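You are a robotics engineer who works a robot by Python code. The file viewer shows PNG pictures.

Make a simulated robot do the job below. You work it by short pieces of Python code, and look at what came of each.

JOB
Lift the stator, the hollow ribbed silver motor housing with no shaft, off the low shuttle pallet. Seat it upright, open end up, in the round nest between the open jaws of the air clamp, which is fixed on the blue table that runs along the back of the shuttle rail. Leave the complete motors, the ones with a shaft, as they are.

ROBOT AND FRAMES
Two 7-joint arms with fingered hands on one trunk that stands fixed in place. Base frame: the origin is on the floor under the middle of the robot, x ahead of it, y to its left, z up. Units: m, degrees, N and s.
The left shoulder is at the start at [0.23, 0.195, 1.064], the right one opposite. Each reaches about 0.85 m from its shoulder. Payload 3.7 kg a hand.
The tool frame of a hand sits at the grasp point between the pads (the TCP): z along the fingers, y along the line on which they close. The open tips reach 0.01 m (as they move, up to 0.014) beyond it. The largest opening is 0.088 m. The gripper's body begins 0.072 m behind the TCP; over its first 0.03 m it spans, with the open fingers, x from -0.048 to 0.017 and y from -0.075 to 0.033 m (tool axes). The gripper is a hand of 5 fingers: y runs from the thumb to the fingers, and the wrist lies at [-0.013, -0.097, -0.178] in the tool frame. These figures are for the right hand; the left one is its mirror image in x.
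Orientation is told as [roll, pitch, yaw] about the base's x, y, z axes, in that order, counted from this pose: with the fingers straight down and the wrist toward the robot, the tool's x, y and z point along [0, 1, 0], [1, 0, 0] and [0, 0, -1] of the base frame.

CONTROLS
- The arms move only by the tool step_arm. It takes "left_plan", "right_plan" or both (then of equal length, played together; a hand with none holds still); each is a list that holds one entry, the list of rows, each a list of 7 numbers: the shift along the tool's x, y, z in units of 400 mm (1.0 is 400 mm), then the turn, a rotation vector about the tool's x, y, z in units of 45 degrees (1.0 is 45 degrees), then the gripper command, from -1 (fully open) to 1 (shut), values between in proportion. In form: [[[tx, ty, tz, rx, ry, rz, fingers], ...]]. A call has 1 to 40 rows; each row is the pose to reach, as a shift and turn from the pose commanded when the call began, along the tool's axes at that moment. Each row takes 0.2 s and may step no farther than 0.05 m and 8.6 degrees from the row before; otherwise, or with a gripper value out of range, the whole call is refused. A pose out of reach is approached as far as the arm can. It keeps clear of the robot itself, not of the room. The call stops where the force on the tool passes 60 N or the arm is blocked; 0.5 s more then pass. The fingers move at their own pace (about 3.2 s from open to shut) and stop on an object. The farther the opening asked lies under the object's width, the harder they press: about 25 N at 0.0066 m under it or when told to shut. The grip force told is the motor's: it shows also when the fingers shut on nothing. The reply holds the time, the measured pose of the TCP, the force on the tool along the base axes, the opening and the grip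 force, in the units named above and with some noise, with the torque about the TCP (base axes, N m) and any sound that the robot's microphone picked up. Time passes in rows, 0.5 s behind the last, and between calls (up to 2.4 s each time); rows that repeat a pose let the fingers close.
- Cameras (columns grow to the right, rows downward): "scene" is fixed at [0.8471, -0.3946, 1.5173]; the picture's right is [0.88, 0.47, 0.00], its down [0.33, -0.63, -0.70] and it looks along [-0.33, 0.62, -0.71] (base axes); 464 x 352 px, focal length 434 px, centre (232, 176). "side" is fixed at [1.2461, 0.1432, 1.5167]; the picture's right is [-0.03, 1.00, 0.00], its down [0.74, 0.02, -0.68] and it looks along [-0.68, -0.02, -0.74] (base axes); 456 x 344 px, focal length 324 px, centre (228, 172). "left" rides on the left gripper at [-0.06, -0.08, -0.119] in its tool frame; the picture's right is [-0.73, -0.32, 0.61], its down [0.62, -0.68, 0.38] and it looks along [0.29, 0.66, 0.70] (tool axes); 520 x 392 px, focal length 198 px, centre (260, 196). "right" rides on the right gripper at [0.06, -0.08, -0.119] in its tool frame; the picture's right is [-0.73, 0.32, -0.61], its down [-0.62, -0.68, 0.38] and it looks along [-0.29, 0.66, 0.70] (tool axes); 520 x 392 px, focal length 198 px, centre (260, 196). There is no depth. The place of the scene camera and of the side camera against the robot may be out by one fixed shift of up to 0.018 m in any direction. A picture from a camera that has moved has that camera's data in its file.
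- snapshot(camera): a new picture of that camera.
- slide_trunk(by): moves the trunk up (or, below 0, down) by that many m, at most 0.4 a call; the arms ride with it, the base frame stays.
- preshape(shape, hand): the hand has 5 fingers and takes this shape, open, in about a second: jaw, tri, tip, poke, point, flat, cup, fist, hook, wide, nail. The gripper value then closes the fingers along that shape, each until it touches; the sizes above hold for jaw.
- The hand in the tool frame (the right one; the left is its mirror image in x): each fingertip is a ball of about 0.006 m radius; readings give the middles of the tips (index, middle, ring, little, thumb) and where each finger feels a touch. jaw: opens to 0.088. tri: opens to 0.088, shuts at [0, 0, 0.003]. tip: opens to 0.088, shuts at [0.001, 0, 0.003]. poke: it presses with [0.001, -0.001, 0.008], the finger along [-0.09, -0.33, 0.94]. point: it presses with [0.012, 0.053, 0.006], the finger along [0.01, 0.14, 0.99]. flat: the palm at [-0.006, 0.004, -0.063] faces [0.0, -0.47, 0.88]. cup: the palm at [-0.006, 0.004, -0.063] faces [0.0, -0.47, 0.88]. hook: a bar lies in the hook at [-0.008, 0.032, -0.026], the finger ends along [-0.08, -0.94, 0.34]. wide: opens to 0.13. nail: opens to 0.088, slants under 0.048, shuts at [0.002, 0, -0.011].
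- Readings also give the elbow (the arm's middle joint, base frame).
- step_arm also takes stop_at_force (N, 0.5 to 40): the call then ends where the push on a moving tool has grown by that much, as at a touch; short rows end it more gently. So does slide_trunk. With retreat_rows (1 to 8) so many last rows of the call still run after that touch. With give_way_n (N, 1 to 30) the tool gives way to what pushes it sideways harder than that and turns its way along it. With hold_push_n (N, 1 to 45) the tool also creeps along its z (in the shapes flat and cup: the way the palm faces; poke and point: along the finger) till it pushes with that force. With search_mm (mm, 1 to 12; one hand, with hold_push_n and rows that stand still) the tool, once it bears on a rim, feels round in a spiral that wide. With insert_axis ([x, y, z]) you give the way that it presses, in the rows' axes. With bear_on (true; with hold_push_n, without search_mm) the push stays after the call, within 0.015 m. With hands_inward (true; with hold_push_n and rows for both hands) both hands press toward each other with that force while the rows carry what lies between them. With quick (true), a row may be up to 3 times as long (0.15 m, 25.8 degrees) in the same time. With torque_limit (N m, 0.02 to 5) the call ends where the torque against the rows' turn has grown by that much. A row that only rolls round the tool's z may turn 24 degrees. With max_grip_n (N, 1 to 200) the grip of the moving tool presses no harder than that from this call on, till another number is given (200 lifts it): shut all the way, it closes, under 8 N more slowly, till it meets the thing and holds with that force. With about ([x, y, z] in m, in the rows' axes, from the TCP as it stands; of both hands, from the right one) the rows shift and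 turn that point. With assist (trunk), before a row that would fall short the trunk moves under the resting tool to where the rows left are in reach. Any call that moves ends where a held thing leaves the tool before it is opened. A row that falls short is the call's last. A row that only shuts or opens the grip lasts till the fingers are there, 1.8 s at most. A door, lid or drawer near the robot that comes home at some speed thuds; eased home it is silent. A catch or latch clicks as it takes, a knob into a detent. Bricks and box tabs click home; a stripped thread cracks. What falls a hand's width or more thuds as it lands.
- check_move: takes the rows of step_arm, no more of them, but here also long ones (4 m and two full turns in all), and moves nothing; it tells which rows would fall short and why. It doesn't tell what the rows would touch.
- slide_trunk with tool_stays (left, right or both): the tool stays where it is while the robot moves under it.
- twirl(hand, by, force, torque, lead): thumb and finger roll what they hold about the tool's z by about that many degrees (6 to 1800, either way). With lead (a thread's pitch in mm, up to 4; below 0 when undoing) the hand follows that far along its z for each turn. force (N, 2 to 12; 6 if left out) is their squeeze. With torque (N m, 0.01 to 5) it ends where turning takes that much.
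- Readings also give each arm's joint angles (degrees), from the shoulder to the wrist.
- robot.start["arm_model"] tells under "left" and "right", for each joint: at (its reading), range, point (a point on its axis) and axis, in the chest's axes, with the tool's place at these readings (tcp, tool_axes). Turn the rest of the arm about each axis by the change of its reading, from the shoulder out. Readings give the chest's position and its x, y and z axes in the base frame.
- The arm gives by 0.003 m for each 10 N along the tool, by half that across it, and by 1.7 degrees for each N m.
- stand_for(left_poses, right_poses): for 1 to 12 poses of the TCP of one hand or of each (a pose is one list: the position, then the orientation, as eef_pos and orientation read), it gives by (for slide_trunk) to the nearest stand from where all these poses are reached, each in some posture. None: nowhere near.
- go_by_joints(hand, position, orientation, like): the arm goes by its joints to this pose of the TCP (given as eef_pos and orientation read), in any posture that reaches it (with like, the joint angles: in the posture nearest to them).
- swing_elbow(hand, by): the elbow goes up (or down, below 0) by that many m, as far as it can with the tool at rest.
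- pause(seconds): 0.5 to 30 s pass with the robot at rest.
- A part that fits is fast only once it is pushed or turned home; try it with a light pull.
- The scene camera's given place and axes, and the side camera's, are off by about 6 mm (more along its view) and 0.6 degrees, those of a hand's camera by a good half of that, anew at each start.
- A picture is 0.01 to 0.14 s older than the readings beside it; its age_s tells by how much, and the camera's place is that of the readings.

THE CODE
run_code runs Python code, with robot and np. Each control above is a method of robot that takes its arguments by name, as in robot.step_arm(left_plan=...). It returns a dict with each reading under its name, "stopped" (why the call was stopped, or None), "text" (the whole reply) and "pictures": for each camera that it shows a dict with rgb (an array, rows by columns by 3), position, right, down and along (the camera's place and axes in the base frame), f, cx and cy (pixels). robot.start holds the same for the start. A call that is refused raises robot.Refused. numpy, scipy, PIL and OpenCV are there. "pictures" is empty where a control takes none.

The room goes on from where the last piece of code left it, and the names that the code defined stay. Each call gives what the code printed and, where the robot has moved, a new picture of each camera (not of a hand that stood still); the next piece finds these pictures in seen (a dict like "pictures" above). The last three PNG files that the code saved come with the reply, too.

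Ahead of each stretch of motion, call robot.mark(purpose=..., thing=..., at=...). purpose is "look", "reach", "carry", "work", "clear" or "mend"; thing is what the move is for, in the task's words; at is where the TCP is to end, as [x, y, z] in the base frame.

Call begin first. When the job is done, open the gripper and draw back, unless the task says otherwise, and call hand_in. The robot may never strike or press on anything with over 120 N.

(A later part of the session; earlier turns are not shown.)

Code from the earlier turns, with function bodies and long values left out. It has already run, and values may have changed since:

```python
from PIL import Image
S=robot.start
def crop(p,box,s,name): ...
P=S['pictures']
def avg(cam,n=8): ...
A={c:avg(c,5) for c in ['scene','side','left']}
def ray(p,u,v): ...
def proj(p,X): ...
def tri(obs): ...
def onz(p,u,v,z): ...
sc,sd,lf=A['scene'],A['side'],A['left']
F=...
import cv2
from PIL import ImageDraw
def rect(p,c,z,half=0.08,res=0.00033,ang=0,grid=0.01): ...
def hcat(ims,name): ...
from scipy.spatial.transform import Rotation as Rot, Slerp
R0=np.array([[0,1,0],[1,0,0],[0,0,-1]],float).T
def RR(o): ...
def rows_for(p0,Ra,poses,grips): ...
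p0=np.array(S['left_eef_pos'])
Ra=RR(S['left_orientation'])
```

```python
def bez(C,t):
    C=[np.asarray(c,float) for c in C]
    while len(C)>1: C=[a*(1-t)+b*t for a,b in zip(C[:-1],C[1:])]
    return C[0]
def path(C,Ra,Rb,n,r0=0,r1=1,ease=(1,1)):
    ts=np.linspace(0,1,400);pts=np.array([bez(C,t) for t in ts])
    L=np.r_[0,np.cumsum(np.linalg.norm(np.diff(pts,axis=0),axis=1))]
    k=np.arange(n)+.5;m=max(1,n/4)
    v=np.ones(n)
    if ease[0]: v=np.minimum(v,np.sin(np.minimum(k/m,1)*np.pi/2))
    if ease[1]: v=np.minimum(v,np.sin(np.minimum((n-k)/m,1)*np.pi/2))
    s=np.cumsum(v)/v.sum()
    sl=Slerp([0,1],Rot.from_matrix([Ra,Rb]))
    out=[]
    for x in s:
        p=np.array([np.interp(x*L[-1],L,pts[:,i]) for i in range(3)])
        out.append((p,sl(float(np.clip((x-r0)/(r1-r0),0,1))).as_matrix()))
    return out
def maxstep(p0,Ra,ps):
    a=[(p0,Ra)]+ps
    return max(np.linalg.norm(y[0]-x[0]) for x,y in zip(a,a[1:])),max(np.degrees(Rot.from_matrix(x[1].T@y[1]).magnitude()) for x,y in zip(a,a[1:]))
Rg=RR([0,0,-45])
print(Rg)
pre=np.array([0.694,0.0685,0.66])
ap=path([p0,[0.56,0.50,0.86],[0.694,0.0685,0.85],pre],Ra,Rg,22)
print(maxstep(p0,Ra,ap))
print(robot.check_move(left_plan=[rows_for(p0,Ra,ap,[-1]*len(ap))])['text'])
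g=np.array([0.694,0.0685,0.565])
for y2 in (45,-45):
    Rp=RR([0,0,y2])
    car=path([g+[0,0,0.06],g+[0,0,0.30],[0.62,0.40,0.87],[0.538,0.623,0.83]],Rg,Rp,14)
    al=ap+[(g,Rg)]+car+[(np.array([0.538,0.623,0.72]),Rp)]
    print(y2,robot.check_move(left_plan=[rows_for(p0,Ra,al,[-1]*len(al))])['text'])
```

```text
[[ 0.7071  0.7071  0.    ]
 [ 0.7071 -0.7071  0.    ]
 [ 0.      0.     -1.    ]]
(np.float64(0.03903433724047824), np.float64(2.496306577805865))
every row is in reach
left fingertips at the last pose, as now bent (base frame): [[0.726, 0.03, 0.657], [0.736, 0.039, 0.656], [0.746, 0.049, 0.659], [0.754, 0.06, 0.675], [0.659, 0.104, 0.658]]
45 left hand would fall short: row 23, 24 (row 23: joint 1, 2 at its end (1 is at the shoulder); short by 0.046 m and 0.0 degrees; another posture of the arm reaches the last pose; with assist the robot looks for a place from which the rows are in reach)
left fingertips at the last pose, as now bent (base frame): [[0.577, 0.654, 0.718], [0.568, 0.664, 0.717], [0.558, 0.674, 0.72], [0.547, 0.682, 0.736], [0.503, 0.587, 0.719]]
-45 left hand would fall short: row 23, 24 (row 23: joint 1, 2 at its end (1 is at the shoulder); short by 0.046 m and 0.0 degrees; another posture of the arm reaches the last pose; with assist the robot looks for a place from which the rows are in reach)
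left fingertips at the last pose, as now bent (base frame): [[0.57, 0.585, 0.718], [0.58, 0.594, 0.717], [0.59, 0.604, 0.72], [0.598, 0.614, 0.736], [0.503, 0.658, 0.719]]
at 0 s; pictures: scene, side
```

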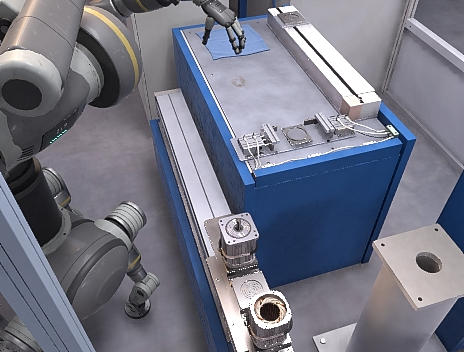

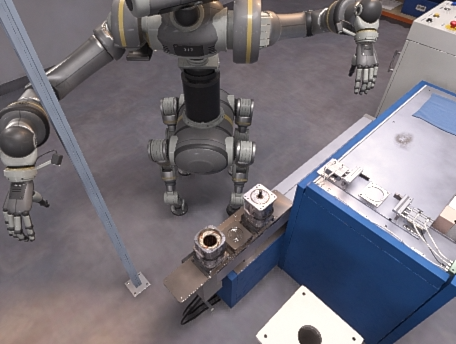

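```python
from scipy.optimize import least_squares
AM=S['arm_model']['left']
Cp=np.array(S['chest position']);Cx=np.array(S['chest axes']).T
lim=np.array(AM['range'])
def fk(q,Cp=Cp,Cx=Cx):
    R=np.eye(3);t=np.zeros(3);pts=[]
    for i in range(7):
        a=np.array(AM['axis'][i]);a/=np.linalg.norm(a);c=np.array(AM['point'][i])
        pts.append(Cp+Cx@(R@c+t))
        Ri=Rot.from_rotvec(a*np.radians(q[i]-AM['at'][i])).as_matrix()
        t=R@(c-Ri@c)+t;R=R@Ri
    return Cp+Cx@(R@np.array(AM['tcp'])+t),Cx@R@np.array(AM['tool_axes']).T,np.array(pts)
def ik(p,R,q0,w=1e-5):
    def f(q):
        a,b,_=fk(q);return np.r_[(a-p),Rot.from_matrix(R.T@b).as_rotvec()*0.3,w*(q-q0)]
    r=least_squares(f,np.clip(q0,lim[:,0]+.1,lim[:,1]-.1),bounds=(lim[:,0],lim[:,1]),x_scale=50)
    return r.x,np.linalg.norm(r.fun[:6])
print(fk(AM['at']))
rng=np.random.default_rng(0)
for nm,p,R in [('g-45',g,Rg),('g45',g,RR([0,0,45])),('n45',np.array([0.538,0.623,0.72]),RR([0,0,45])),('n-45',np.array([0.538,0.623,0.72]),Rg)]:
    print(nm);sol=[]
    for i in range(30):
        q,e=ik(p,R,rng.uniform(lim[:,0],lim[:,1]))
        if e<1e-3 and q[5]<0: sol.append(q)
    for q in sorted(sol,key=lambda q:q[2]): print(np.round(q),fk(q)[2][3])
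```

```text
(array([0.3336, 0.5189, 0.9508]), array([[-0.0004,  1.    ,  0.0003],
       [ 1.    ,  0.0005, -0.0002],
       [-0.0002,  0.0003, -1.    ]]), array([[ 0.2301,  0.125 ,  1.0641],
       [ 0.2301,  0.195 ,  1.0641],
       [ 0.1538,  0.2534,  1.0372],
       [-0.0101,  0.4136,  0.9857],
       [ 0.062 ,  0.4705,  1.0315],
       [ 0.2367,  0.5316,  1.1286],
       [ 0.2698,  0.5316,  1.0847]]))
g-45
[ 122.   18. -147.   83.  -15.  -14.  124.] [0.5475 0.2818 1.006 ]
[ 117.   24. -136.   83.    9.  -14.   91.] [0.5336 0.3097 0.9843]
[ 111.   29. -125.   83.   29.  -17.   62.] [0.5159 0.3322 0.9585]
[ 105.   31. -115.   83.   39.  -20.   45.] [0.4997 0.3453 0.9361]
[ 77.  32. -70.  83.  46. -39.   5.] [0.423  0.3492 0.8391]
[ 66.  27. -52.  83.  43. -46.  -7.] [0.3918 0.3268 0.8031]
[ 58.  20. -37.  83.  38. -53. -18.] [0.3644 0.292  0.7739]
[ 50.  -2.  -6.  83.  23. -67. -43.] [0.3275 0.1776 0.745 ]
[ 50. -11.   5.  83.  17. -70. -53.] [0.3262 0.1333 0.7501]
g45
[ 115.    6. -135.   78.   52.  -69.  143.] [0.5504 0.2076 0.9696]
[ 112.    9. -128.   78.   48.  -73.  140.] [0.5439 0.2232 0.9528]
[ 109.   11. -123.   78.   44.  -76.  137.] [0.5384 0.2325 0.9408]
[ 107.   12. -121.   78.   42.  -77.  136.] [0.5346 0.2377 0.9333]
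[  98.   16. -106.   78.   32.  -83.  127.] [0.5113 0.2564 0.8943]
[ 91.  17. -94.  78.  23. -87. 120.] [0.4892 0.2626 0.8643]
[ 77.  15. -73.  78.   7. -91. 107.] [0.4458 0.2554 0.8161]
[ 56.   0. -35.  78. -26. -86.  80.] [0.3589 0.1783 0.7562]
[ 56.  -1. -33.  78. -27. -85.  78.] [0.3549 0.1722 0.755 ]
[ 53.  -5. -28.  78. -33. -83.  74.] [0.3434 0.1523 0.7527]
[ 48. -21.  -7.  78. -51. -71.  60.] [0.3156 0.0741 0.7646]
[ 48. -23.  -4.  78. -53. -69.  59.] [0.3138 0.0632 0.7687]
n45
[ 126.  100. -118.   98.   45.  -39.   71.] [0.1953 0.5271 1.0514]
[101.  99. -97.  98.  44. -36.  77.] [0.2076 0.5283 1.0713]
[ 83.  99. -82.  98.  44. -34.  80.] [0.2162 0.5283 1.0831]
[ 54. 101. -59.  98.  42. -30.  88.] [0.2343 0.5267 1.1045]
[ 51. 101. -56.  98.  41. -29.  90.] [0.2373 0.5262 1.1077]
[ 37. 104. -47.  98.  39. -27.  96.] [0.2513 0.5235 1.1212]
[ -28.  147.  -43.   98.  -44.  -34. -125.] [0.4831 0.3937 1.1546]
[  -9.  129.  -34.   98.  -21.  -20. -172.] [0.3906 0.4635 1.1814]
[ 13.  51.  34.  98.  36. -66.  34.] [0.1695 0.4635 0.8746]
[ -9.  68.  35.  98.  43. -52.  53.] [0.1655 0.5092 0.9704]
[ 14.  49.  35.  98.  35. -67.  32.] [0.1717 0.4589 0.8677]
[ 19.  45.  37.  98.  32. -70.  27.] [0.1814 0.4427 0.8452]
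[-15.  71.  37.  98.  44. -49.  57.] [0.1696 0.5149 0.9888]
[-28.  75.  43.  98.  45. -45.  63.] [0.1789 0.5218 1.0171]
[ 37.  29.  46.  98.  19. -80.   6.] [0.2448 0.3751 0.783 ]
[ 46.  21.  53.  98.  11. -83.  -6.] [0.2924 0.339  0.7691]
[ 59.  14.  62.  98.   1. -85. -21.] [0.3554 0.3015 0.7732]
[-66.  80.  72.  98.  45. -38.  74.] [0.2013 0.5279 1.0615]
n-45
[ 131.   87. -131.   59.  155.  -59. -102.] [0.272  0.5261 1.0469]
[  81.   87.  -76.   59.  149.  -61. -100.] [0.2652 0.5262 1.0372]
[ 75.  87. -69.  59. 149. -61. -99.] [0.2645 0.5262 1.0361]
[ 57.  87. -49.  59. 146. -61. -98.] [0.2618 0.526  1.0317]
[ -41.  132.  -40.   59. -108.  -77. -144.] [0.4381 0.4559 1.0818]
[ -24.  115.  -18.   59. -148.  -61. -130.] [0.3618 0.4998 1.1014]
[ -20.  109.  -10.   59. -164.  -58. -123.] [0.333  0.5115 1.0939]
[ -20.  109.  -10.   59. -164.  -58. -123.] [0.333  0.5115 1.0938]
[ 26.  77.   2.  59. 122. -70. -89.] [0.2439 0.5189 0.9831]
[ 31.  67.  16.  59. 103. -80. -85.] [0.2436 0.5043 0.9384]
[ 31.  67.  16.  59. 103. -80. -85.] [0.2439 0.5037 0.9369]
[ 38.  59.  26.  59.  87. -89. -84.] [0.2563 0.4863 0.9025]
[  66.   38.   60.   59.   29. -115. -100.] [0.3617 0.4183 0.8532]
[ 125.   39.  124.   59.  -84.  -91. -145.] [0.4709 0.4251 1.037 ]
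at 0 s; pictures: none, as the robot has not moved
```

```python
q0=np.array(S['left_joint angles'])
pre=np.array([0.694,0.0685,0.68])
for seed in ([77,32,-70,83,46,-39,5],[66,27,-52,83,43,-46,-7],[95,32,-100,83,43,-26,30]):
    q1,e=ik(pre,Rg,np.array(seed,float));print(np.round(q1),e)
    for s in np.linspace(0,1,9):
        p,R,pts=fk(q0+(q1-q0)*s);print('  ',p,np.round(Rot.from_matrix(R@R0.T).as_euler('xyz',degrees=True)),pts[3])
for C in ([[0.45,0.50,0.76],[0.694,0.0685,0.82]],[[0.36,0.45,0.74],[0.694,0.0685,0.82]],[[0.42,0.42,0.80],[0.67,0.09,0.80]]):
  for r0,r1 in [(0,1),(0.4,1)]:
    ap=path([p0,*C,pre],Ra,Rg,20,r0,r1)
    car=path([g+[0,0,0.06],g+[0,0,0.30],[0.62,0.40,0.87],[0.538,0.623,0.83]],Rg,RR([0,0,45]),14)
    al=ap+[(g,Rg)]+car+[(np.array([0.538,0.623,0.72]),RR([0,0,45]))]
    print(C,r0,robot.check_move(left_plan=[rows_for(p0,Ra,al,[-1]*len(al))])['text'].split('\n')[0])
```

```text
[ 83.  39. -66. 100.  49. -53.  12.] 8.223014816910168e-07
   [0.3332 0.5193 0.9509] [0. 0. 0.] [-0.0103  0.4135  0.9858]
   [0.3847 0.5024 0.8699] [-12.  -3.   2.] [0.0244 0.4152 0.9198]
   [0.4535 0.4551 0.8031] [-22.  -4.   1.] [0.0742 0.4138 0.8654]
   [0.527  0.3826 0.7581] [-29.  -5.  -4.] [0.1351 0.4097 0.8263]
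   [0.5912 0.295  0.734 ] [-31.  -5. -11.] [0.2017 0.4036 0.8046]
   [0.6372 0.2061 0.7228] [-29.  -6. -20.] [0.2692 0.3966 0.8006]
   [0.6643 0.1305 0.714 ] [-23.  -5. -29.] [0.333 0.39  0.813]
   [0.6795 0.0815 0.6998] [-13.  -4. -38.] [0.3896 0.3846 0.8399]
   [0.694  0.0685 0.68  ] [ -0.  -0. -45.] [0.4362 0.3816 0.8788]
[ 71.  32. -49. 100.  45. -62.   2.] 8.65949026149577e-07
   [0.3332 0.5193 0.9509] [0. 0. 0.] [-0.0103  0.4135  0.9858]
   [0.3711 0.5111 0.8725] [-10.  -2.   3.] [0.0176 0.4119 0.9247]
   [0.4264 0.4759 0.8018] [-19.  -2.   2.] [0.0589 0.4077 0.8715]
   [0.4914 0.4168 0.7476] [-25.  -2.  -2.] [0.1109 0.4011 0.8297]
   [0.5555 0.3403 0.7135] [-28.  -2.  -9.] [0.1703 0.3926 0.8014]
   [0.6094 0.2564 0.6966] [-26.  -3. -17.] [0.2332 0.3828 0.7878]
   [0.6486 0.1762 0.69  ] [-21.  -3. -27.] [0.2959 0.3726 0.7888]
   [0.6745 0.1106 0.686 ] [-12.  -2. -36.] [0.3552 0.3628 0.8037]
   [0.694  0.0685 0.68  ] [ -0.  -0. -45.] [0.4084 0.3543 0.8307]
[107.  41. -98. 100.  51. -38.  29.] 7.247404176558396e-07
   [0.3332 0.5193 0.9509] [0. 0. 0.] [-0.0103  0.4135  0.9858]
   [0.4037 0.4883 0.8629] [-16.  -5.   2.] [0.034  0.4163 0.9085]
   [0.4928 0.4172 0.8018] [-29.  -7.   1.] [0.0986 0.4147 0.8494]
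   [0.5768 0.3165 0.7732] [-37.  -8.  -5.] [0.1757 0.4097 0.8139]
   [0.6356 0.2047 0.7667] [-39. -10. -14.] [0.2563 0.4028 0.8038]
   [0.6631 0.1047 0.7629] [-35. -10. -24.] [0.3324 0.396  0.8176]
   [0.6698 0.0389 0.7458] [-26.  -9. -33.] [0.3977 0.3911 0.8517]
   [0.675  0.0242 0.7134] [-14.  -5. -41.] [0.4481 0.3894 0.9018]
   [0.694  0.0685 0.68  ] [  0.  -0. -45.] [0.4805 0.3919 0.9631]
[[0.45, 0.5, 0.76], [0.694, 0.0685, 0.82]] 0 every row is in reach
[[0.45, 0.5, 0.76], [0.694, 0.0685, 0.82]] 0.4 every row is in reach
[[0.36, 0.45, 0.74], [0.694, 0.0685, 0.82]] 0 left hand would fall short: row 8, 9, 10 (row 8: joint 4 at its end (1 is at the shoulder); short by 0.021 m and 1.0 degrees; another posture of the arm reaches the last pose; with assist the robot looks for a place from which the rows are in reach)
[[0.36, 0.45, 0.74], [0.694, 0.0685, 0.82]] 0.4 left hand would fall short: row 6, 7, 8, 9, 10, 11, 12, 13, 14, 15, 16, 17 (row 6: joint 4 at its end (1 is at the shoulder); short by 0.007 m and 0.0 degrees; another posture of the arm reaches the last pose; with assist the robot looks for a place from which the rows are in reach)
[[0.42, 0.42, 0.8], [0.67, 0.09, 0.8]] 0 left hand would fall short: row 8, 9 (row 8: joint 4 at its end (1 is at the shoulder); short by 0.011 m and 1.0 degrees; another posture of the arm reaches the last pose; with assist the robot looks for a place from which the rows are in reach)
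[[0.42, 0.42, 0.8], [0.67, 0.09, 0.8]] 0.4 left hand would fall short: row 6, 7, 8, 9, 10, 11, 12, 13, 14, 15, 16 (row 6: joint 4 at its end (1 is at the shoulder); short by 0.011 m and 0.0 degrees; another posture of the arm reaches the last pose; with assist the robot looks for a place from which the rows are in reach)
at 0 s; pictures: scene, side
```

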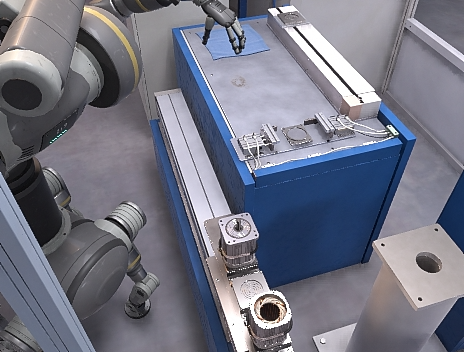

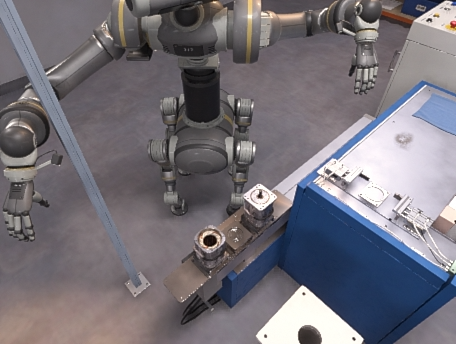

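```python
cur=[p0.copy(),Ra.copy()]
KEYS=['clock','left_eef_pos','left_orientation','left_wrist_force','left_moment','left_opening','left_gripper_force','left_fingertips','left_joint angles','left_elbow','chest position']
def show(r):
    print('\n'.join(l for l in r['text'].split('\n') if not l.startswith('right_')))
def go(ps,grip,**kw):
    gs=grip if hasattr(grip,'__len__') else [grip]*len(ps)
    r=robot.step_arm(left_plan=[rows_for(cur[0],cur[1],ps,gs)],**kw)
    if r['stopped'] is None and 'hold_push_n' not in kw: cur[0],cur[1]=np.array(ps[-1][0]),ps[-1][1]
    else: cur[0],cur[1]=np.array(r['left_eef_pos']),RR(r['left_orientation'])
    show(r);return r
pre=np.array([0.694,0.0685,0.655])
ap=path([p0,[0.45,0.5,0.76],[0.694,0.0685,0.82],pre],Ra,Rg,21,0,0.92)
al=ap+[(g,Rg)]+car+[(np.array([0.538,0.623,0.72]),RR([0,0,45]))]
t=robot.check_move(left_plan=[rows_for(p0,Ra,al,[-1]*len(al))])['text'];print(t,maxstep(p0,Ra,ap))
if t.startswith('every'):
    robot.mark(purpose='reach',thing='stator',at=pre.tolist())
    r=robot.preshape(shape='wide',hand='left');show(r)
    r=go(ap,-1)
```

```text
every row is in reach
left fingertips at the last pose, as now bent (base frame): [[0.577, 0.654, 0.718], [0.568, 0.664, 0.717], [0.558, 0.674, 0.72], [0.547, 0.682, 0.736], [0.503, 0.587, 0.719]] (np.float64(0.03990390313726798), np.float64(2.842448978834385))
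clock: 0.9
left_eef_pos: [0.3333, 0.5194, 0.9509]
left_orientation: [-0.1, 0.0, 0.0]
left_wrist_force: [-0.1, -0.1, 0.1]
left_moment: [0.05, 0.02, 0.0]
left_opening: 0.1274
left_gripper_force: 0.1
left_shape: wide
left_fingertips: [[-0.0051, 0.069, -0.0113], [0.0089, 0.068, -0.009], [0.023, 0.0681, -0.0113], [0.0373, 0.0612, -0.0268], [0.0008, -0.0703, -0.0122]]
left_joint angles: [-32.7, 35.8, 101.4, 126.4, 102.0, -82.4, -17.1]
left_elbow: [-0.0093, 0.4125, 0.9847]
trunk travel left (down, up): [-0.092, 0.323]
chest position: [0.2144, -0.0001, 1.0764]
chest axes: [[0.7891, 0.0, -0.6143], [0.0, 1.0, 0.0], [0.6143, 0.0, 0.7891]]
clock: 5.6
left_eef_pos: [0.6938, 0.0678, 0.6539]
left_orientation: [-0.1, 0.3, -44.8]
left_wrist_force: [0.2, -0.6, -0.1]
left_moment: [0.0, -0.04, 0.0]
left_opening: 0.13
left_gripper_force: 0.0
left_shape: wide
left_fingertips: [[-0.0044, 0.0701, -0.0128], [0.0089, 0.0708, -0.0109], [0.0235, 0.0714, -0.0147], [0.038, 0.0654, -0.0307], [0.0004, -0.0714, -0.0129]]
left_joint angles: [-56.5, 146.8, 53.7, 96.9, 41.0, -22.4, 56.1]
left_elbow: [0.5181, 0.3582, 1.0235]
left joints allow a turn about the tool's z of: [0.0, -30.0]
trunk travel left (down, up): [-0.092, 0.323]
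chest position: [0.2144, -0.0002, 1.0765]
chest axes: [[0.7892, 0.0, -0.6142], [0.0, 1.0, 0.0001], [0.6142, -0.0001, 0.7892]]
at 6 s; pictures: scene, left, side
```

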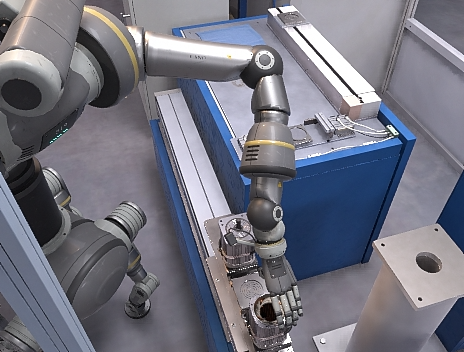

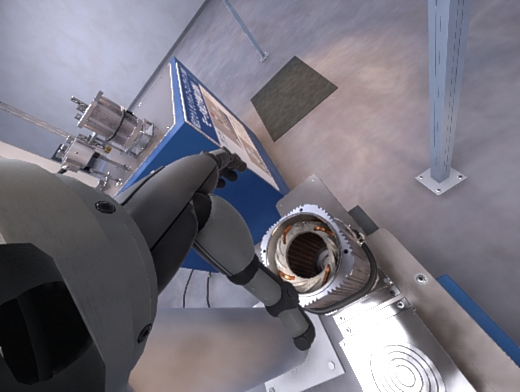

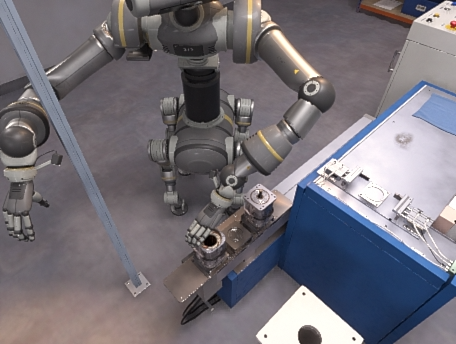

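```python
r1=r
L1=avg('left',5)
crop(L1,(240,170,470,392),5,'a.png')
hcat([rect(L1,(0.697,0.0715),0.595,0.07,0.0002,45),rect(L1,(0.6138,0.1538),0.487,0.07,0.0002,45)],'b.png')
ds=path([cur[0],g],Rg,Rg,8)
print(robot.check_move(left_plan=[rows_for(*cur,ds,[-1]*len(ds))])['text'])
q=np.array(r1['left_joint angles'])
for z in (0.63,0.6,0.58,0.565,0.555):
    q,e=ik(np.array([0.694,0.0685,z]),Rg,q);print(z,np.round(q,1),e,fk(q)[2][3])
```

```text
left hand would fall short: row 5, 6, 7, 8 (row 5: joint 1, 2 at its end (1 is at the shoulder); short by 0.015 m and 0.0 degrees; another posture of the arm reaches the last pose; with assist the robot looks for a place from which the rows are in reach)
left fingertips at the last pose, as now bent (base frame): [[0.741, 0.015, 0.577], [0.751, 0.025, 0.575], [0.761, 0.034, 0.579], [0.768, 0.049, 0.595], [0.645, 0.119, 0.577]]
0.63 [-61.3 147.   56.1  93.9  38.9 -21.8  54.7] 3.663309378063987e-07 [0.5162 0.3556 1.001 ]
0.6 [-66.  147.   58.1  90.5  35.9 -20.4  54.2] 0.006146574060268556 [0.5106 0.355  0.9783]
0.58 [-66.  147.   55.5  89.9  29.6 -18.1  60.8] 0.01895142329750973 [0.5099 0.3556 0.9773]
0.565 [-66.  147.   53.6  89.5  24.4 -16.7  66.3] 0.029049371362653 [0.5095 0.3561 0.9766]
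0.555 [-66.  147.   52.5  89.3  20.7 -15.9  70.1] 0.035992850067139946 [0.5092 0.3564 0.9762]
at 6 s; pictures: scene, side, a.png, b.png
```

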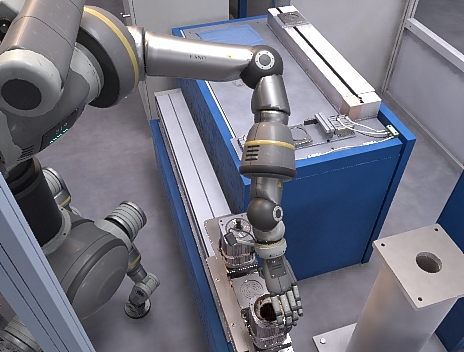

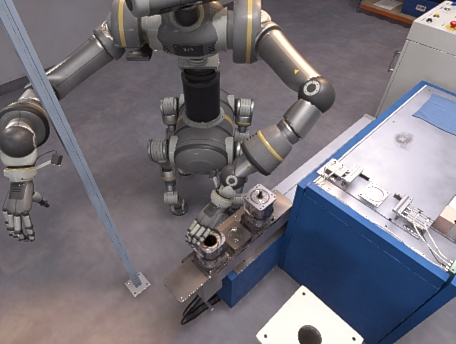

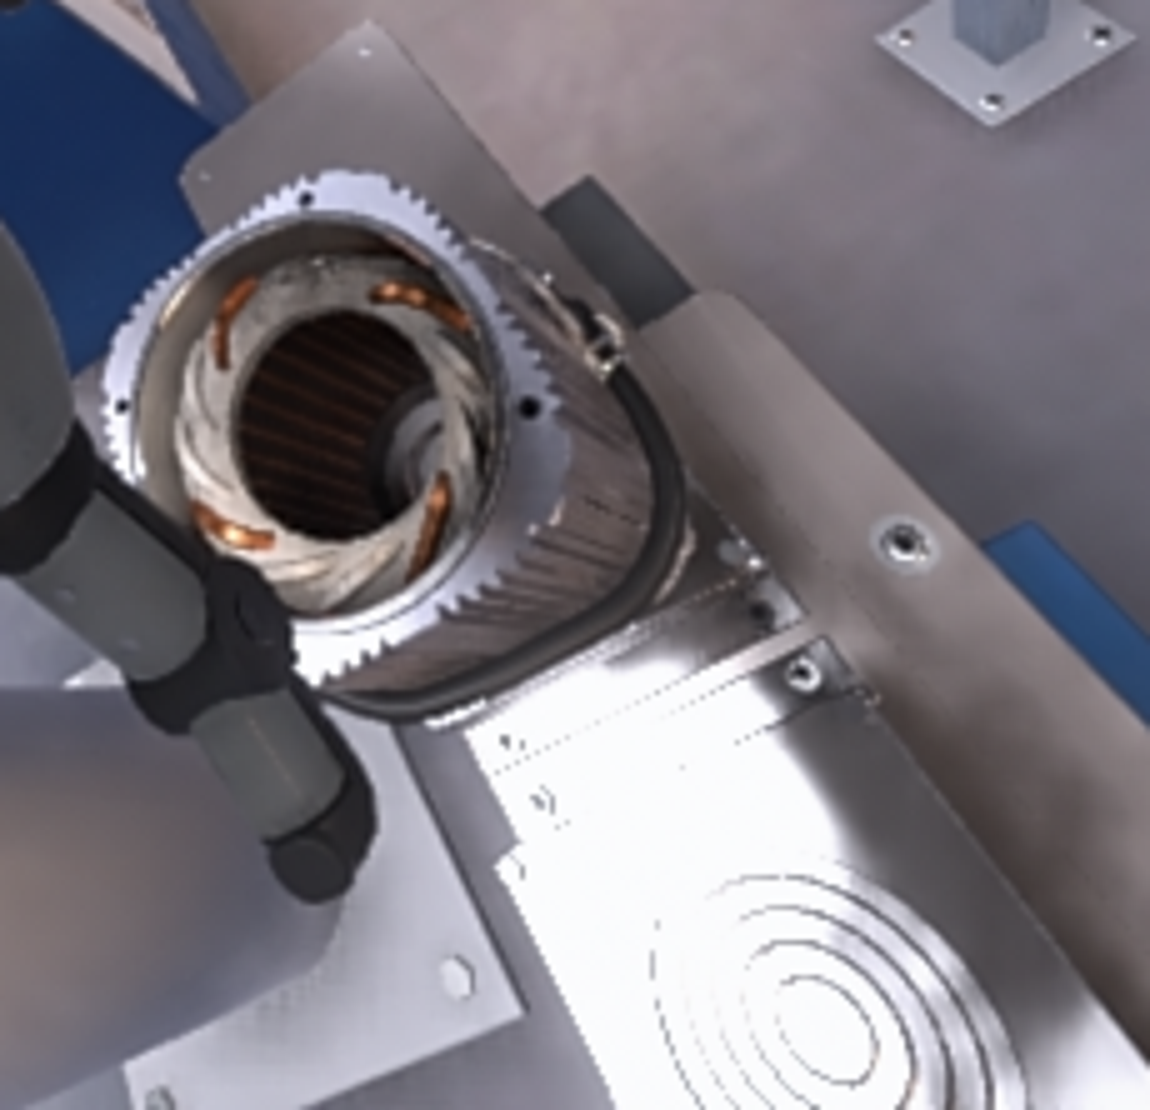

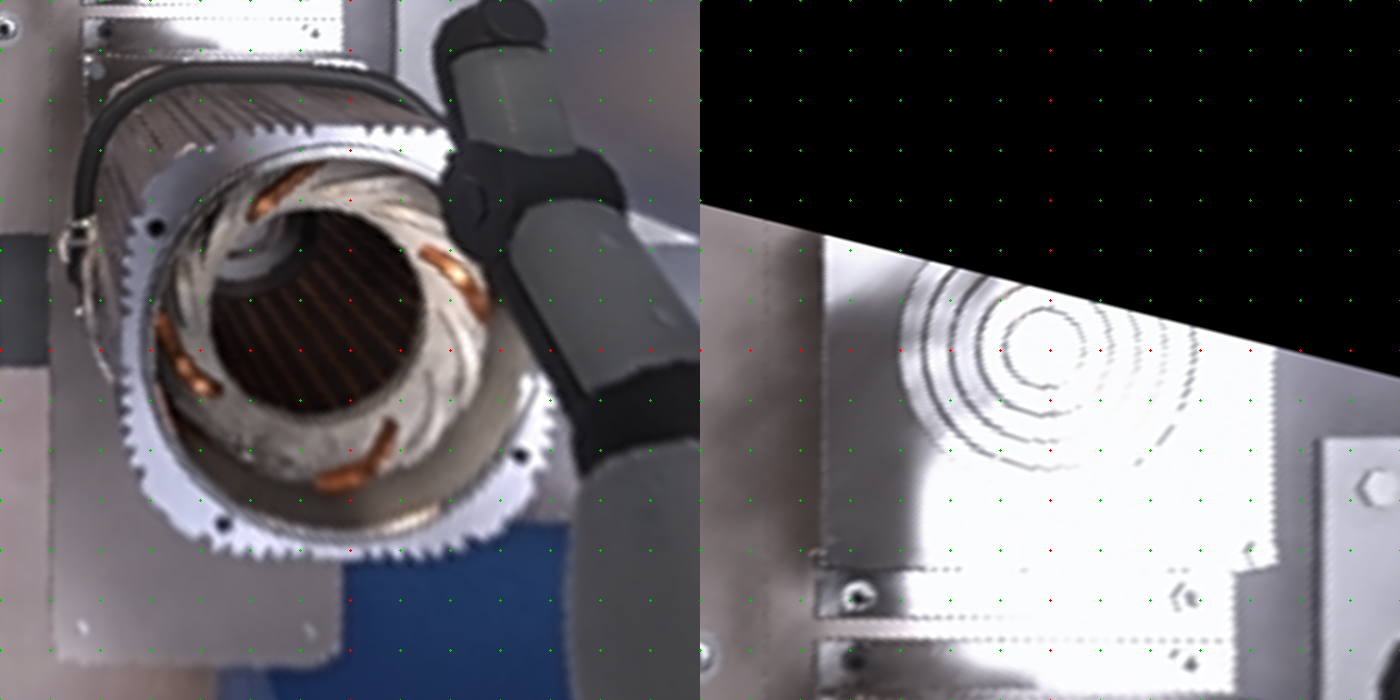

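```python
rt=P['right']
print('pole',tri([(sd,137,285),(L1,441,179),(rt,57,347)]))
# holes on the stator rim
H={'h1':[(L1,240+529/5,170+408/5),(sc,240+160/14,285+273/14)],
   'h2':[(L1,240+306/5,170+199/5),(sc,240+371/14,285+581/14)],
   'h3':[(L1,240+123/5,170+406/5),(sc,240+692/14,285+399/14)]}
for k,o in H.items(): print(k,tri(o))
print('screw',tri([(L1,240+903/5,170+542/5),(lf,380+481/6,20+497/6)]))
print('screw',tri([(L1,240+903/5,170+542/5),(lf,380+481/6,20+497/6),(sc,190+260/6,190+805/6)]))
def chest(dz):
    Lc=0.2144/0.6143;c=0.7891+dz/Lc;s=np.sqrt(1-c*c)
    return np.array([Lc*s,0,1.0764+dz]),np.array([[c,0,-s],[0,1,0],[s,0,c]]).T
def ik2(p,R,q0,ch,w=1e-5):
    def f(q):
        a,b,_=fk(q,*ch);return np.r_[(a-p),Rot.from_matrix(R.T@b).as_rotvec()*0.3,w*(q-q0)]
    r=least_squares(f,np.clip(q0,lim[:,0]+.1,lim[:,1]-.1),bounds=(lim[:,0],lim[:,1]),x_scale=50)
    return r.x,np.linalg.norm(r.fun[:6])
for dz in (-0.015,-0.02,-0.03,-0.04,-0.05):
    print(dz,ik2(np.array([0.694,0.0685,0.56]),Rg,np.array(r1['left_joint angles']),chest(dz)))
crop(seen['side'],(0,0,160,300),4,'a.png')
crop(seen['side'],(160,140,300,290),7,'b.png')
crop(seen['scene'],(200,200,340,352),7,'c.png')
```

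```text
pole (array([ 0.5988, -0.3014, -0.0015]), [[2.6, -0.7], [-2.2, -0.9], [2.6, 1.6]])
h1 (array([0.6542, 0.0619, 0.5928]), [[-1.4, 0.6], [-0.5, 0.2]])
h2 (array([0.7069, 0.0293, 0.5925]), [[-1.5, 0.9], [-0.8, 0.3]])
h3 (array([0.7403, 0.0821, 0.5913]), [[-1.5, 1.1], [-0.7, 0.6]])
screw (array([0.6089, 0.0578, 0.4553]), [[-1.1, 0.5], [0.7, -0.2]])
screw (array([0.6091, 0.0585, 0.4561]), [[-1.4, 1.0], [0.4, -0.2], [-0.4, 0.2]])
-0.015 (array([-66.    , 147.    ,  58.7154,  90.1935,  27.9985, -20.8048,  59.7346]), np.float64(0.005478111528035625))
-0.02 (array([-65.9373, 146.5053,  60.802 ,  91.1286,  29.3184, -22.5826,  57.1886]), np.float64(9.951010690553241e-07))
-0.03 (array([-62.6717, 144.9362,  60.848 ,  94.9653,  28.0619, -24.6957,  58.4728]), np.float64(1.1204303834161736e-06))
-0.04 (array([-59.7931, 143.3737,  61.3224,  98.4931,  27.5717, -26.7974,  58.7725]), np.float64(1.1459800625763864e-06))
-0.05 (array([-56.937 , 141.9556,  61.7077, 101.7595,  27.3351, -28.7406,  58.9658]), np.float64(1.1717197501202895e-06))
at 6 s; pictures: a.png, b.png, c.png
```

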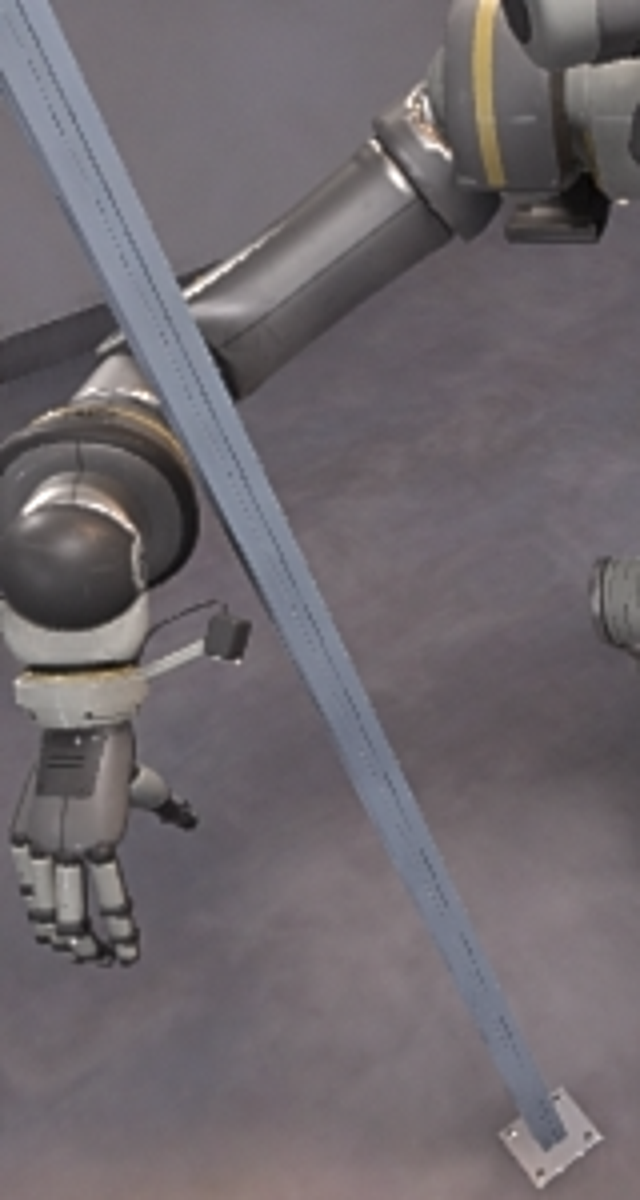

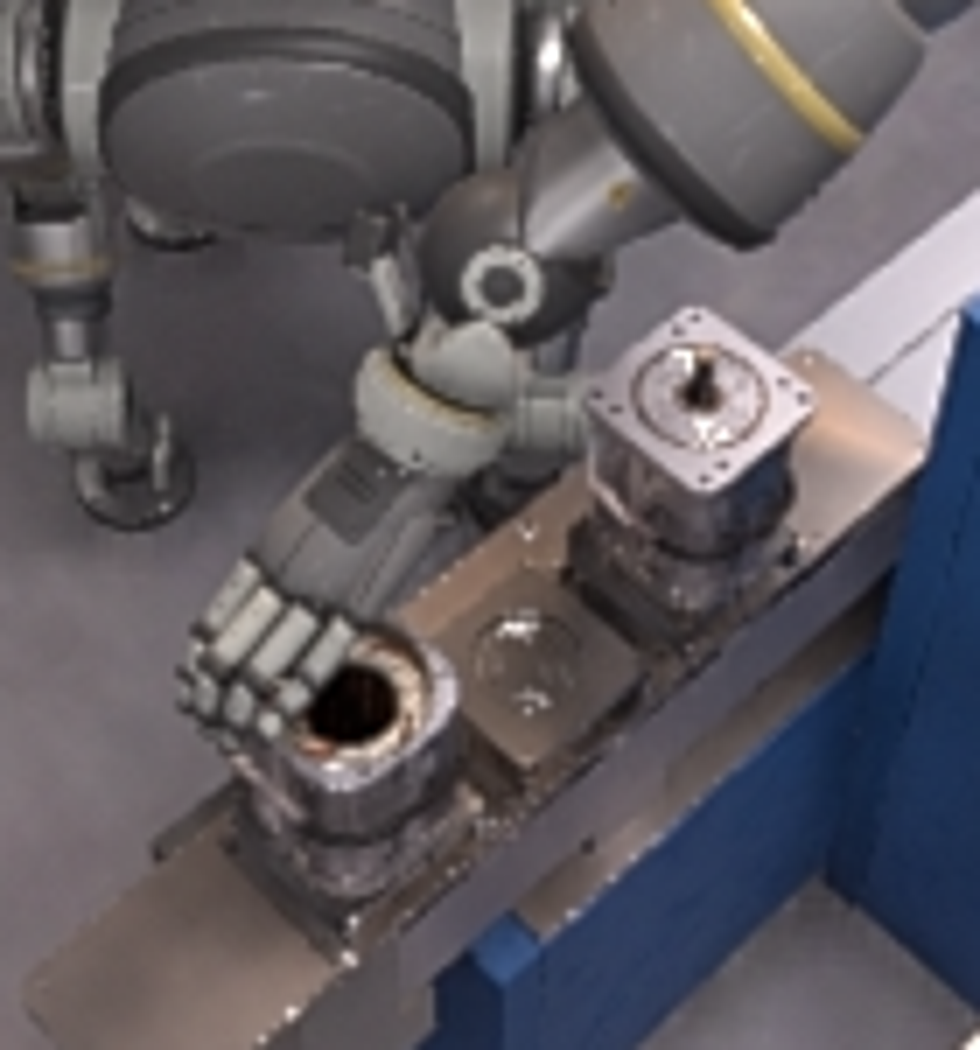

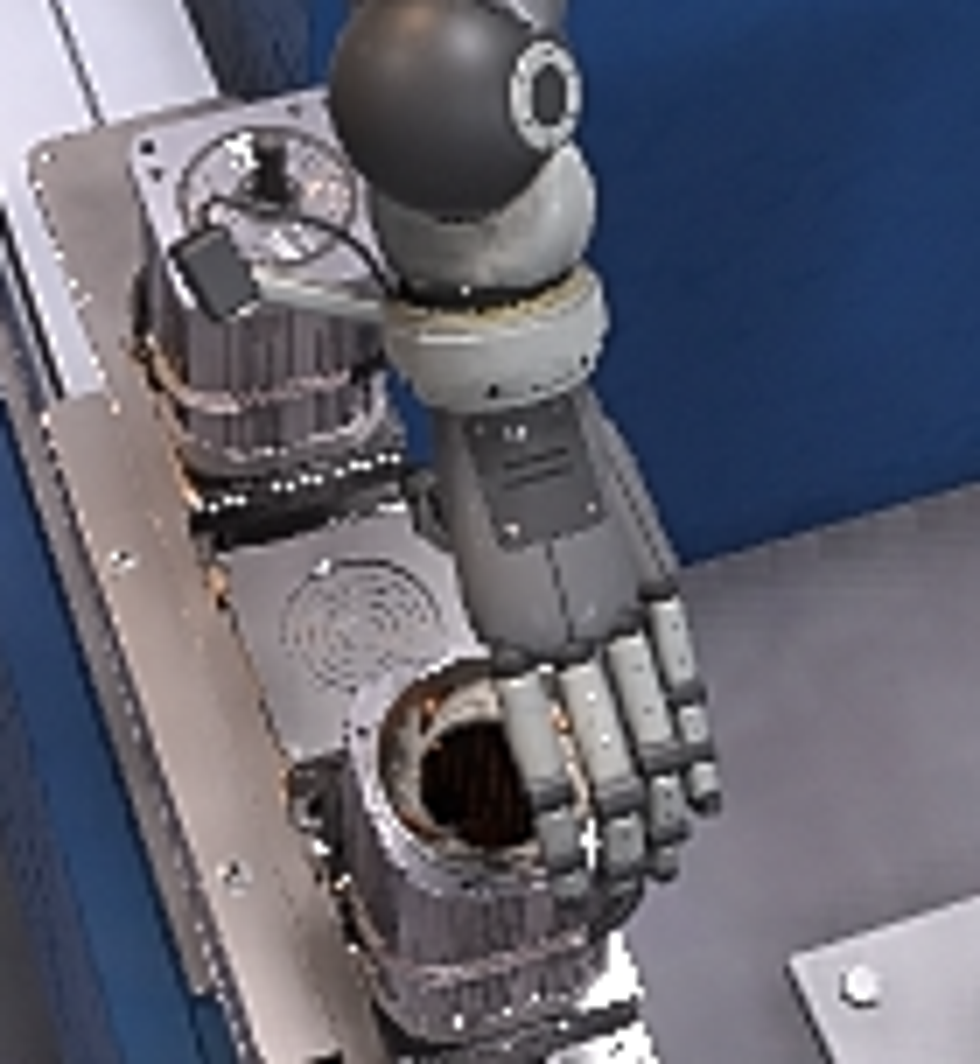

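```python
def rectp(p,o,ex,ey,half=0.08,res=0.00025,grid=0.01):
    n=int(2*half/res);a=(np.arange(n)+.5)*res-half
    U,V=np.meshgrid(a,-a)
    X=np.asarray(o)+U[...,None]*np.asarray(ex)+V[...,None]*np.asarray(ey)
    uv=proj(p,X)-0.5
    im=Image.fromarray(cv2.remap(np.asarray(p['rgb']).astype(np.uint8),uv[...,0].astype(np.float32),uv[...,1].astype(np.float32),cv2.INTER_CUBIC));d=ImageDraw.Draw(im)
    m=int(half/grid)
    for g_ in range(-m,m+1):
        for h in range(-m,m+1):
            x=(g_*grid+half)/res;y=(h*grid+half)/res
            d.ellipse([x-1,y-1,x+1,y+1],fill=(255,0,0) if g_==0 or h==0 else (0,200,0))
    return im
hcat([rectp(c,p0+[0,0,0.04],[1,0,0],[0,0,1]) for c in (sc,lf)],'a.png')
AL=AM;AM=S['arm_model']['right'];q=np.array(S['right_joint angles']);pr=np.array(S['right_eef_pos'])
for dz in np.linspace(0,-0.04,5):
    q,e=ik2(pr+[0,0,dz],R0,q,chest(dz));pts=fk(q,*chest(dz))[2]
    a,b=pts[4][:2],pts[5][:2];u=(b-a)/np.linalg.norm(b-a);w=np.array([0.599,-0.303])-b
    print(dz,np.round(q),pts[3],u[0]*w[1]-u[1]*w[0],u@w)
AM=AL
```

```text
0.0 [ 86.  52. -38.  90.  50. -71.  24.] [ 0.4107 -0.4453  0.9361] 0.08220949372766326 -0.06996221260026073
-0.01 [ 87.  53. -37.  93.  50. -72.  25.] [ 0.4132 -0.4512  0.9244] 0.08372891760656634 -0.06813619355389022
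-0.02 [ 88.  55. -36.  96.  50. -72.  26.] [ 0.4154 -0.4564  0.9133] 0.08503119773758447 -0.06650336518715012
-0.03 [ 88.  56. -35.  98.  51. -73.  27.] [ 0.4174 -0.461   0.9025] 0.08615637690968272 -0.06503857490575568
-0.04 [ 89.  57. -34. 101.  51. -73.  28.] [ 0.4191 -0.4651  0.892 ] 0.08713637964943258 -0.06371914244844566
at 6 s; pictures: a.png
```

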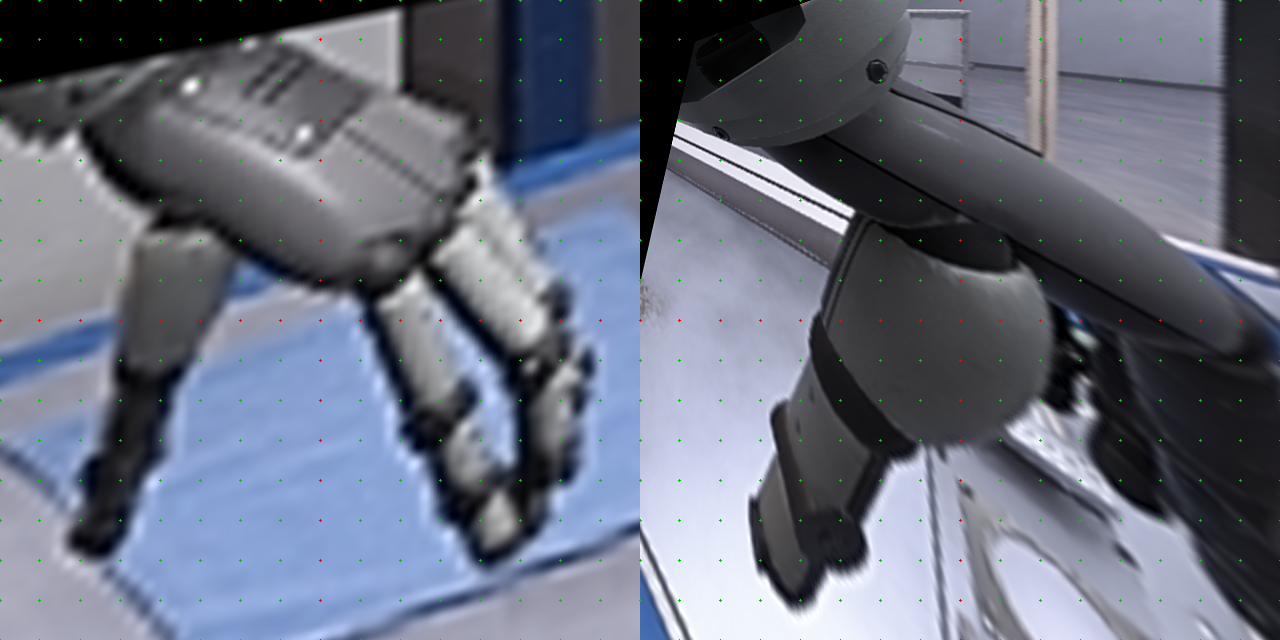

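```python
g=np.array([0.6930,0.0678,0.573])
robot.mark(purpose='reach',thing='stator',at=g.tolist())
r=robot.slide_trunk(by=-0.03);print(r['text'])
cur[0]=cur[0]+[0,0,-0.03]
ds=path([cur[0],g],Rg,Rg,6)
Rp=RR([0,0,45])
car=path([g+[0,0,0.03],g+[0,0,0.27],[0.66,0.40,0.86],[0.538,0.623,0.83]],Rg,Rp,24)
al=ds+car+[(np.array([0.538,0.623,0.72]),Rp)]
print(robot.check_move(left_plan=[rows_for(*cur,al,[-1]*len(al))])['text'])
L2=avg('left',3)
hcat([rect(L1,(0.696,0.071),0.592,0.06,0.0002,45),rect(L2,(0.696,0.071),0.592,0.06,0.0002,45)],'b.png')
```

```text
clock: 6.5
left_eef_pos: [0.6951, 0.0675, 0.6479]
left_orientation: [0.1, 0.2, -44.7]
left_wrist_force: [-0.6, -0.2, -0.2]
left_moment: [0.02, -0.01, 0.02]
left_opening: 0.13
left_gripper_force: 0.2
left_shape: wide
left_fingertips: [[-0.0044, 0.0701, -0.0128], [0.0089, 0.0708, -0.0109], [0.0235, 0.0714, -0.0147], [0.038, 0.0654, -0.0307], [0.0004, -0.0714, -0.0129]]
left_joint angles: [-55.7, 145.9, 54.5, 98.3, 39.7, -23.6, 56.5]
left_elbow: [0.5238, 0.3622, 1.014]
left hand out of reach, approached as far as the arm can: row 1 (row 1: the arm would meet the robot's body; short by 0.023 m and 0.0 degrees)
right_eef_pos: [0.7922, -0.338, 0.8213]
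right_orientation: [0.0, -0.1, 0.0]
right_wrist_force: [-0.4, 0.2, -0.5]
right_moment: [0.01, 0.01, 0.02]
right_opening: 0.0874
right_gripper_force: 0.0
right_shape: jaw
right_fingertips: [[0.0049, 0.0486, 0.0024], [-0.0093, 0.0498, 0.0031], [-0.0233, 0.0508, 0.0003], [-0.0355, 0.0486, -0.0156], [0.0003, -0.0499, 0.0013]]
right_joint angles: [86.9, 52.6, -37.7, 91.5, 50.3, -71.6, 24.4]
right_elbow: [0.4097, -0.4487, 0.9288]
trunk travel left (down, up): [-0.085, 0.33]
chest position: [0.2187, -0.001, 1.0684]
chest axes: [[0.7746, 0.0, -0.6324], [0.0, 1.0, 0.0001], [0.6324, 0.0, 0.7746]]
every row is in reach
left fingertips at the last pose, as now bent (base frame): [[0.592, 0.669, 0.755], [0.582, 0.679, 0.753], [0.573, 0.689, 0.757], [0.558, 0.695, 0.773], [0.488, 0.572, 0.755]]
at 6 s; pictures: scene, right, left, side, b.png
```

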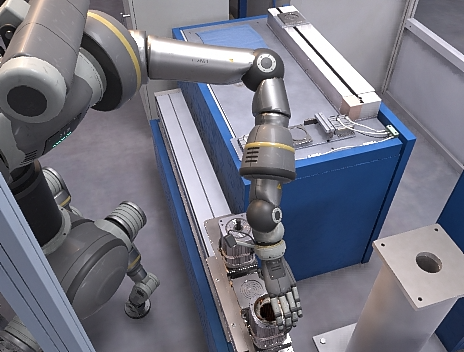

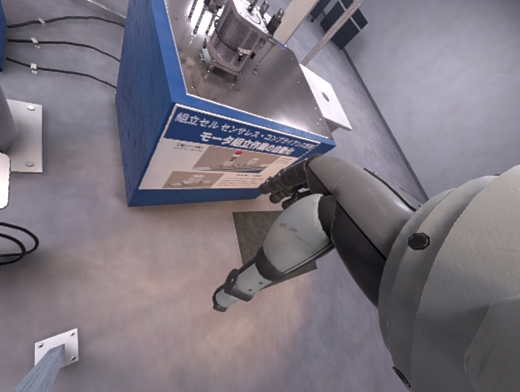

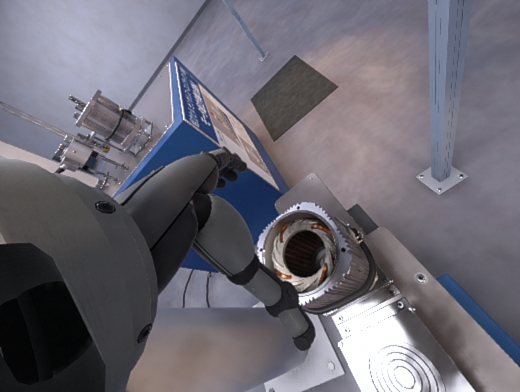

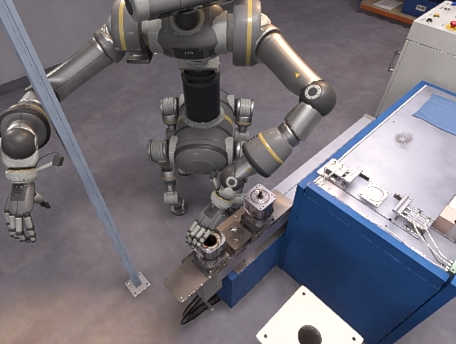

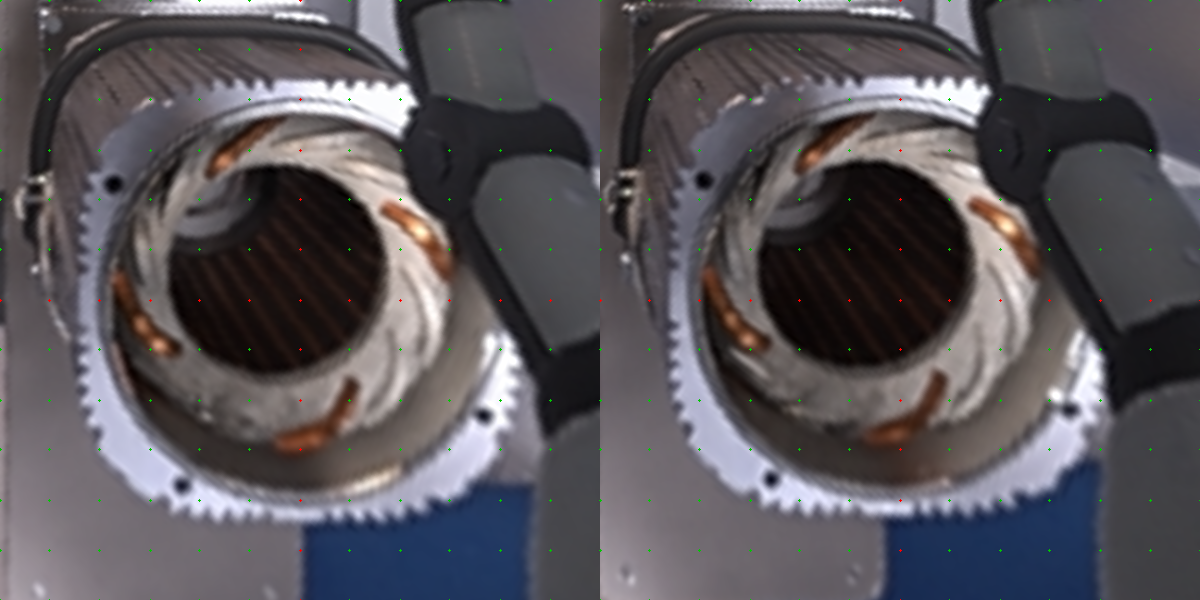

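```python
for i in range(4):
    s=robot.snapshot(camera='left');p=s['pictures']['left'];print(np.array(p['position']),np.array(p['along']),s.keys() if i==0 else '')
print(np.array(L1['position']),np.array(L1['along']),np.array(L2['position']),np.array(L2['along']))
cur[0]=np.array([0.694,0.0685,0.648])
for z in (0.605,0.598,0.59,0.58,0.573):
    ds=path([cur[0],[0.693,0.0678,z]],Rg,Rg,6)
    print(z,robot.check_move(left_plan=[rows_for(*cur,ds,[-1]*len(ds))])['text'])
print(robot.check_move(left_plan=[[[0,0,0,0,0,0,-1]]])['text'])
print(cur[0]+np.array(r['left_fingertips'])@Rg.T)
```

```text
[0.5946 0.0807 0.7664] [ 0.6687 -0.2554 -0.6983] dict_keys(['stopped', 'text', 'taken', 'pictures'])
[0.5946 0.0807 0.7664] [ 0.6687 -0.2554 -0.6983] 
[0.5946 0.0807 0.7664] [ 0.6687 -0.2554 -0.6983] 
[0.5946 0.0807 0.7664] [ 0.6687 -0.2554 -0.6983] 
[0.5964 0.0816 0.7737] [ 0.6688 -0.2555 -0.6981] [0.5946 0.0807 0.7664] [ 0.6687 -0.2554 -0.6983]
0.605 every row is in reach
left fingertips at the last pose, as now bent (base frame): [[0.74, 0.015, 0.616], [0.75, 0.024, 0.614], [0.76, 0.034, 0.618], [0.767, 0.049, 0.634], [0.644, 0.118, 0.616]]
0.598 every row is in reach
left fingertips at the last pose, as now bent (base frame): [[0.74, 0.015, 0.609], [0.75, 0.024, 0.607], [0.76, 0.034, 0.611], [0.767, 0.049, 0.627], [0.644, 0.118, 0.609]]
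0.59 left hand would fall short: row 6 (row 6: joint 1, 2 at its end (1 is at the shoulder); short by 0.004 m and 0.0 degrees; another posture of the arm reaches the last pose; with assist the robot looks for a place from which the rows are in reach)
left fingertips at the last pose, as now bent (base frame): [[0.74, 0.015, 0.601], [0.75, 0.024, 0.599], [0.76, 0.034, 0.603], [0.767, 0.049, 0.619], [0.644, 0.118, 0.601]]
0.58 left hand would fall short: row 5, 6 (row 5: joint 1, 2 at its end (1 is at the shoulder); short by 0.008 m and 0.0 degrees; another posture of the arm reaches the last pose; with assist the robot looks for a place from which the rows are in reach)
left fingertips at the last pose, as now bent (base frame): [[0.74, 0.015, 0.591], [0.75, 0.024, 0.589], [0.76, 0.034, 0.593], [0.767, 0.049, 0.609], [0.644, 0.118, 0.591]]
0.573 left hand would fall short: row 5, 6 (row 5: joint 1, 2 at its end (1 is at the shoulder); short by 0.015 m and 0.0 degrees; another posture of the arm reaches the last pose; with assist the robot looks for a place from which the rows are in reach)
left fingertips at the last pose, as now bent (base frame): [[0.74, 0.015, 0.584], [0.75, 0.024, 0.582], [0.76, 0.034, 0.586], [0.767, 0.049, 0.602], [0.644, 0.118, 0.584]]
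every row is in reach
left fingertips at the last pose, as now bent (base frame): [[0.741, 0.015, 0.659], [0.751, 0.024, 0.657], [0.761, 0.034, 0.661], [0.768, 0.049, 0.677], [0.645, 0.118, 0.659]]
[[0.7405 0.0158 0.6608]
 [0.7504 0.0247 0.6589]
 [0.7611 0.0346 0.6627]
 [0.7671 0.0491 0.6787]
 [0.6438 0.1193 0.6609]]
at 6 s; pictures: scene, side
```

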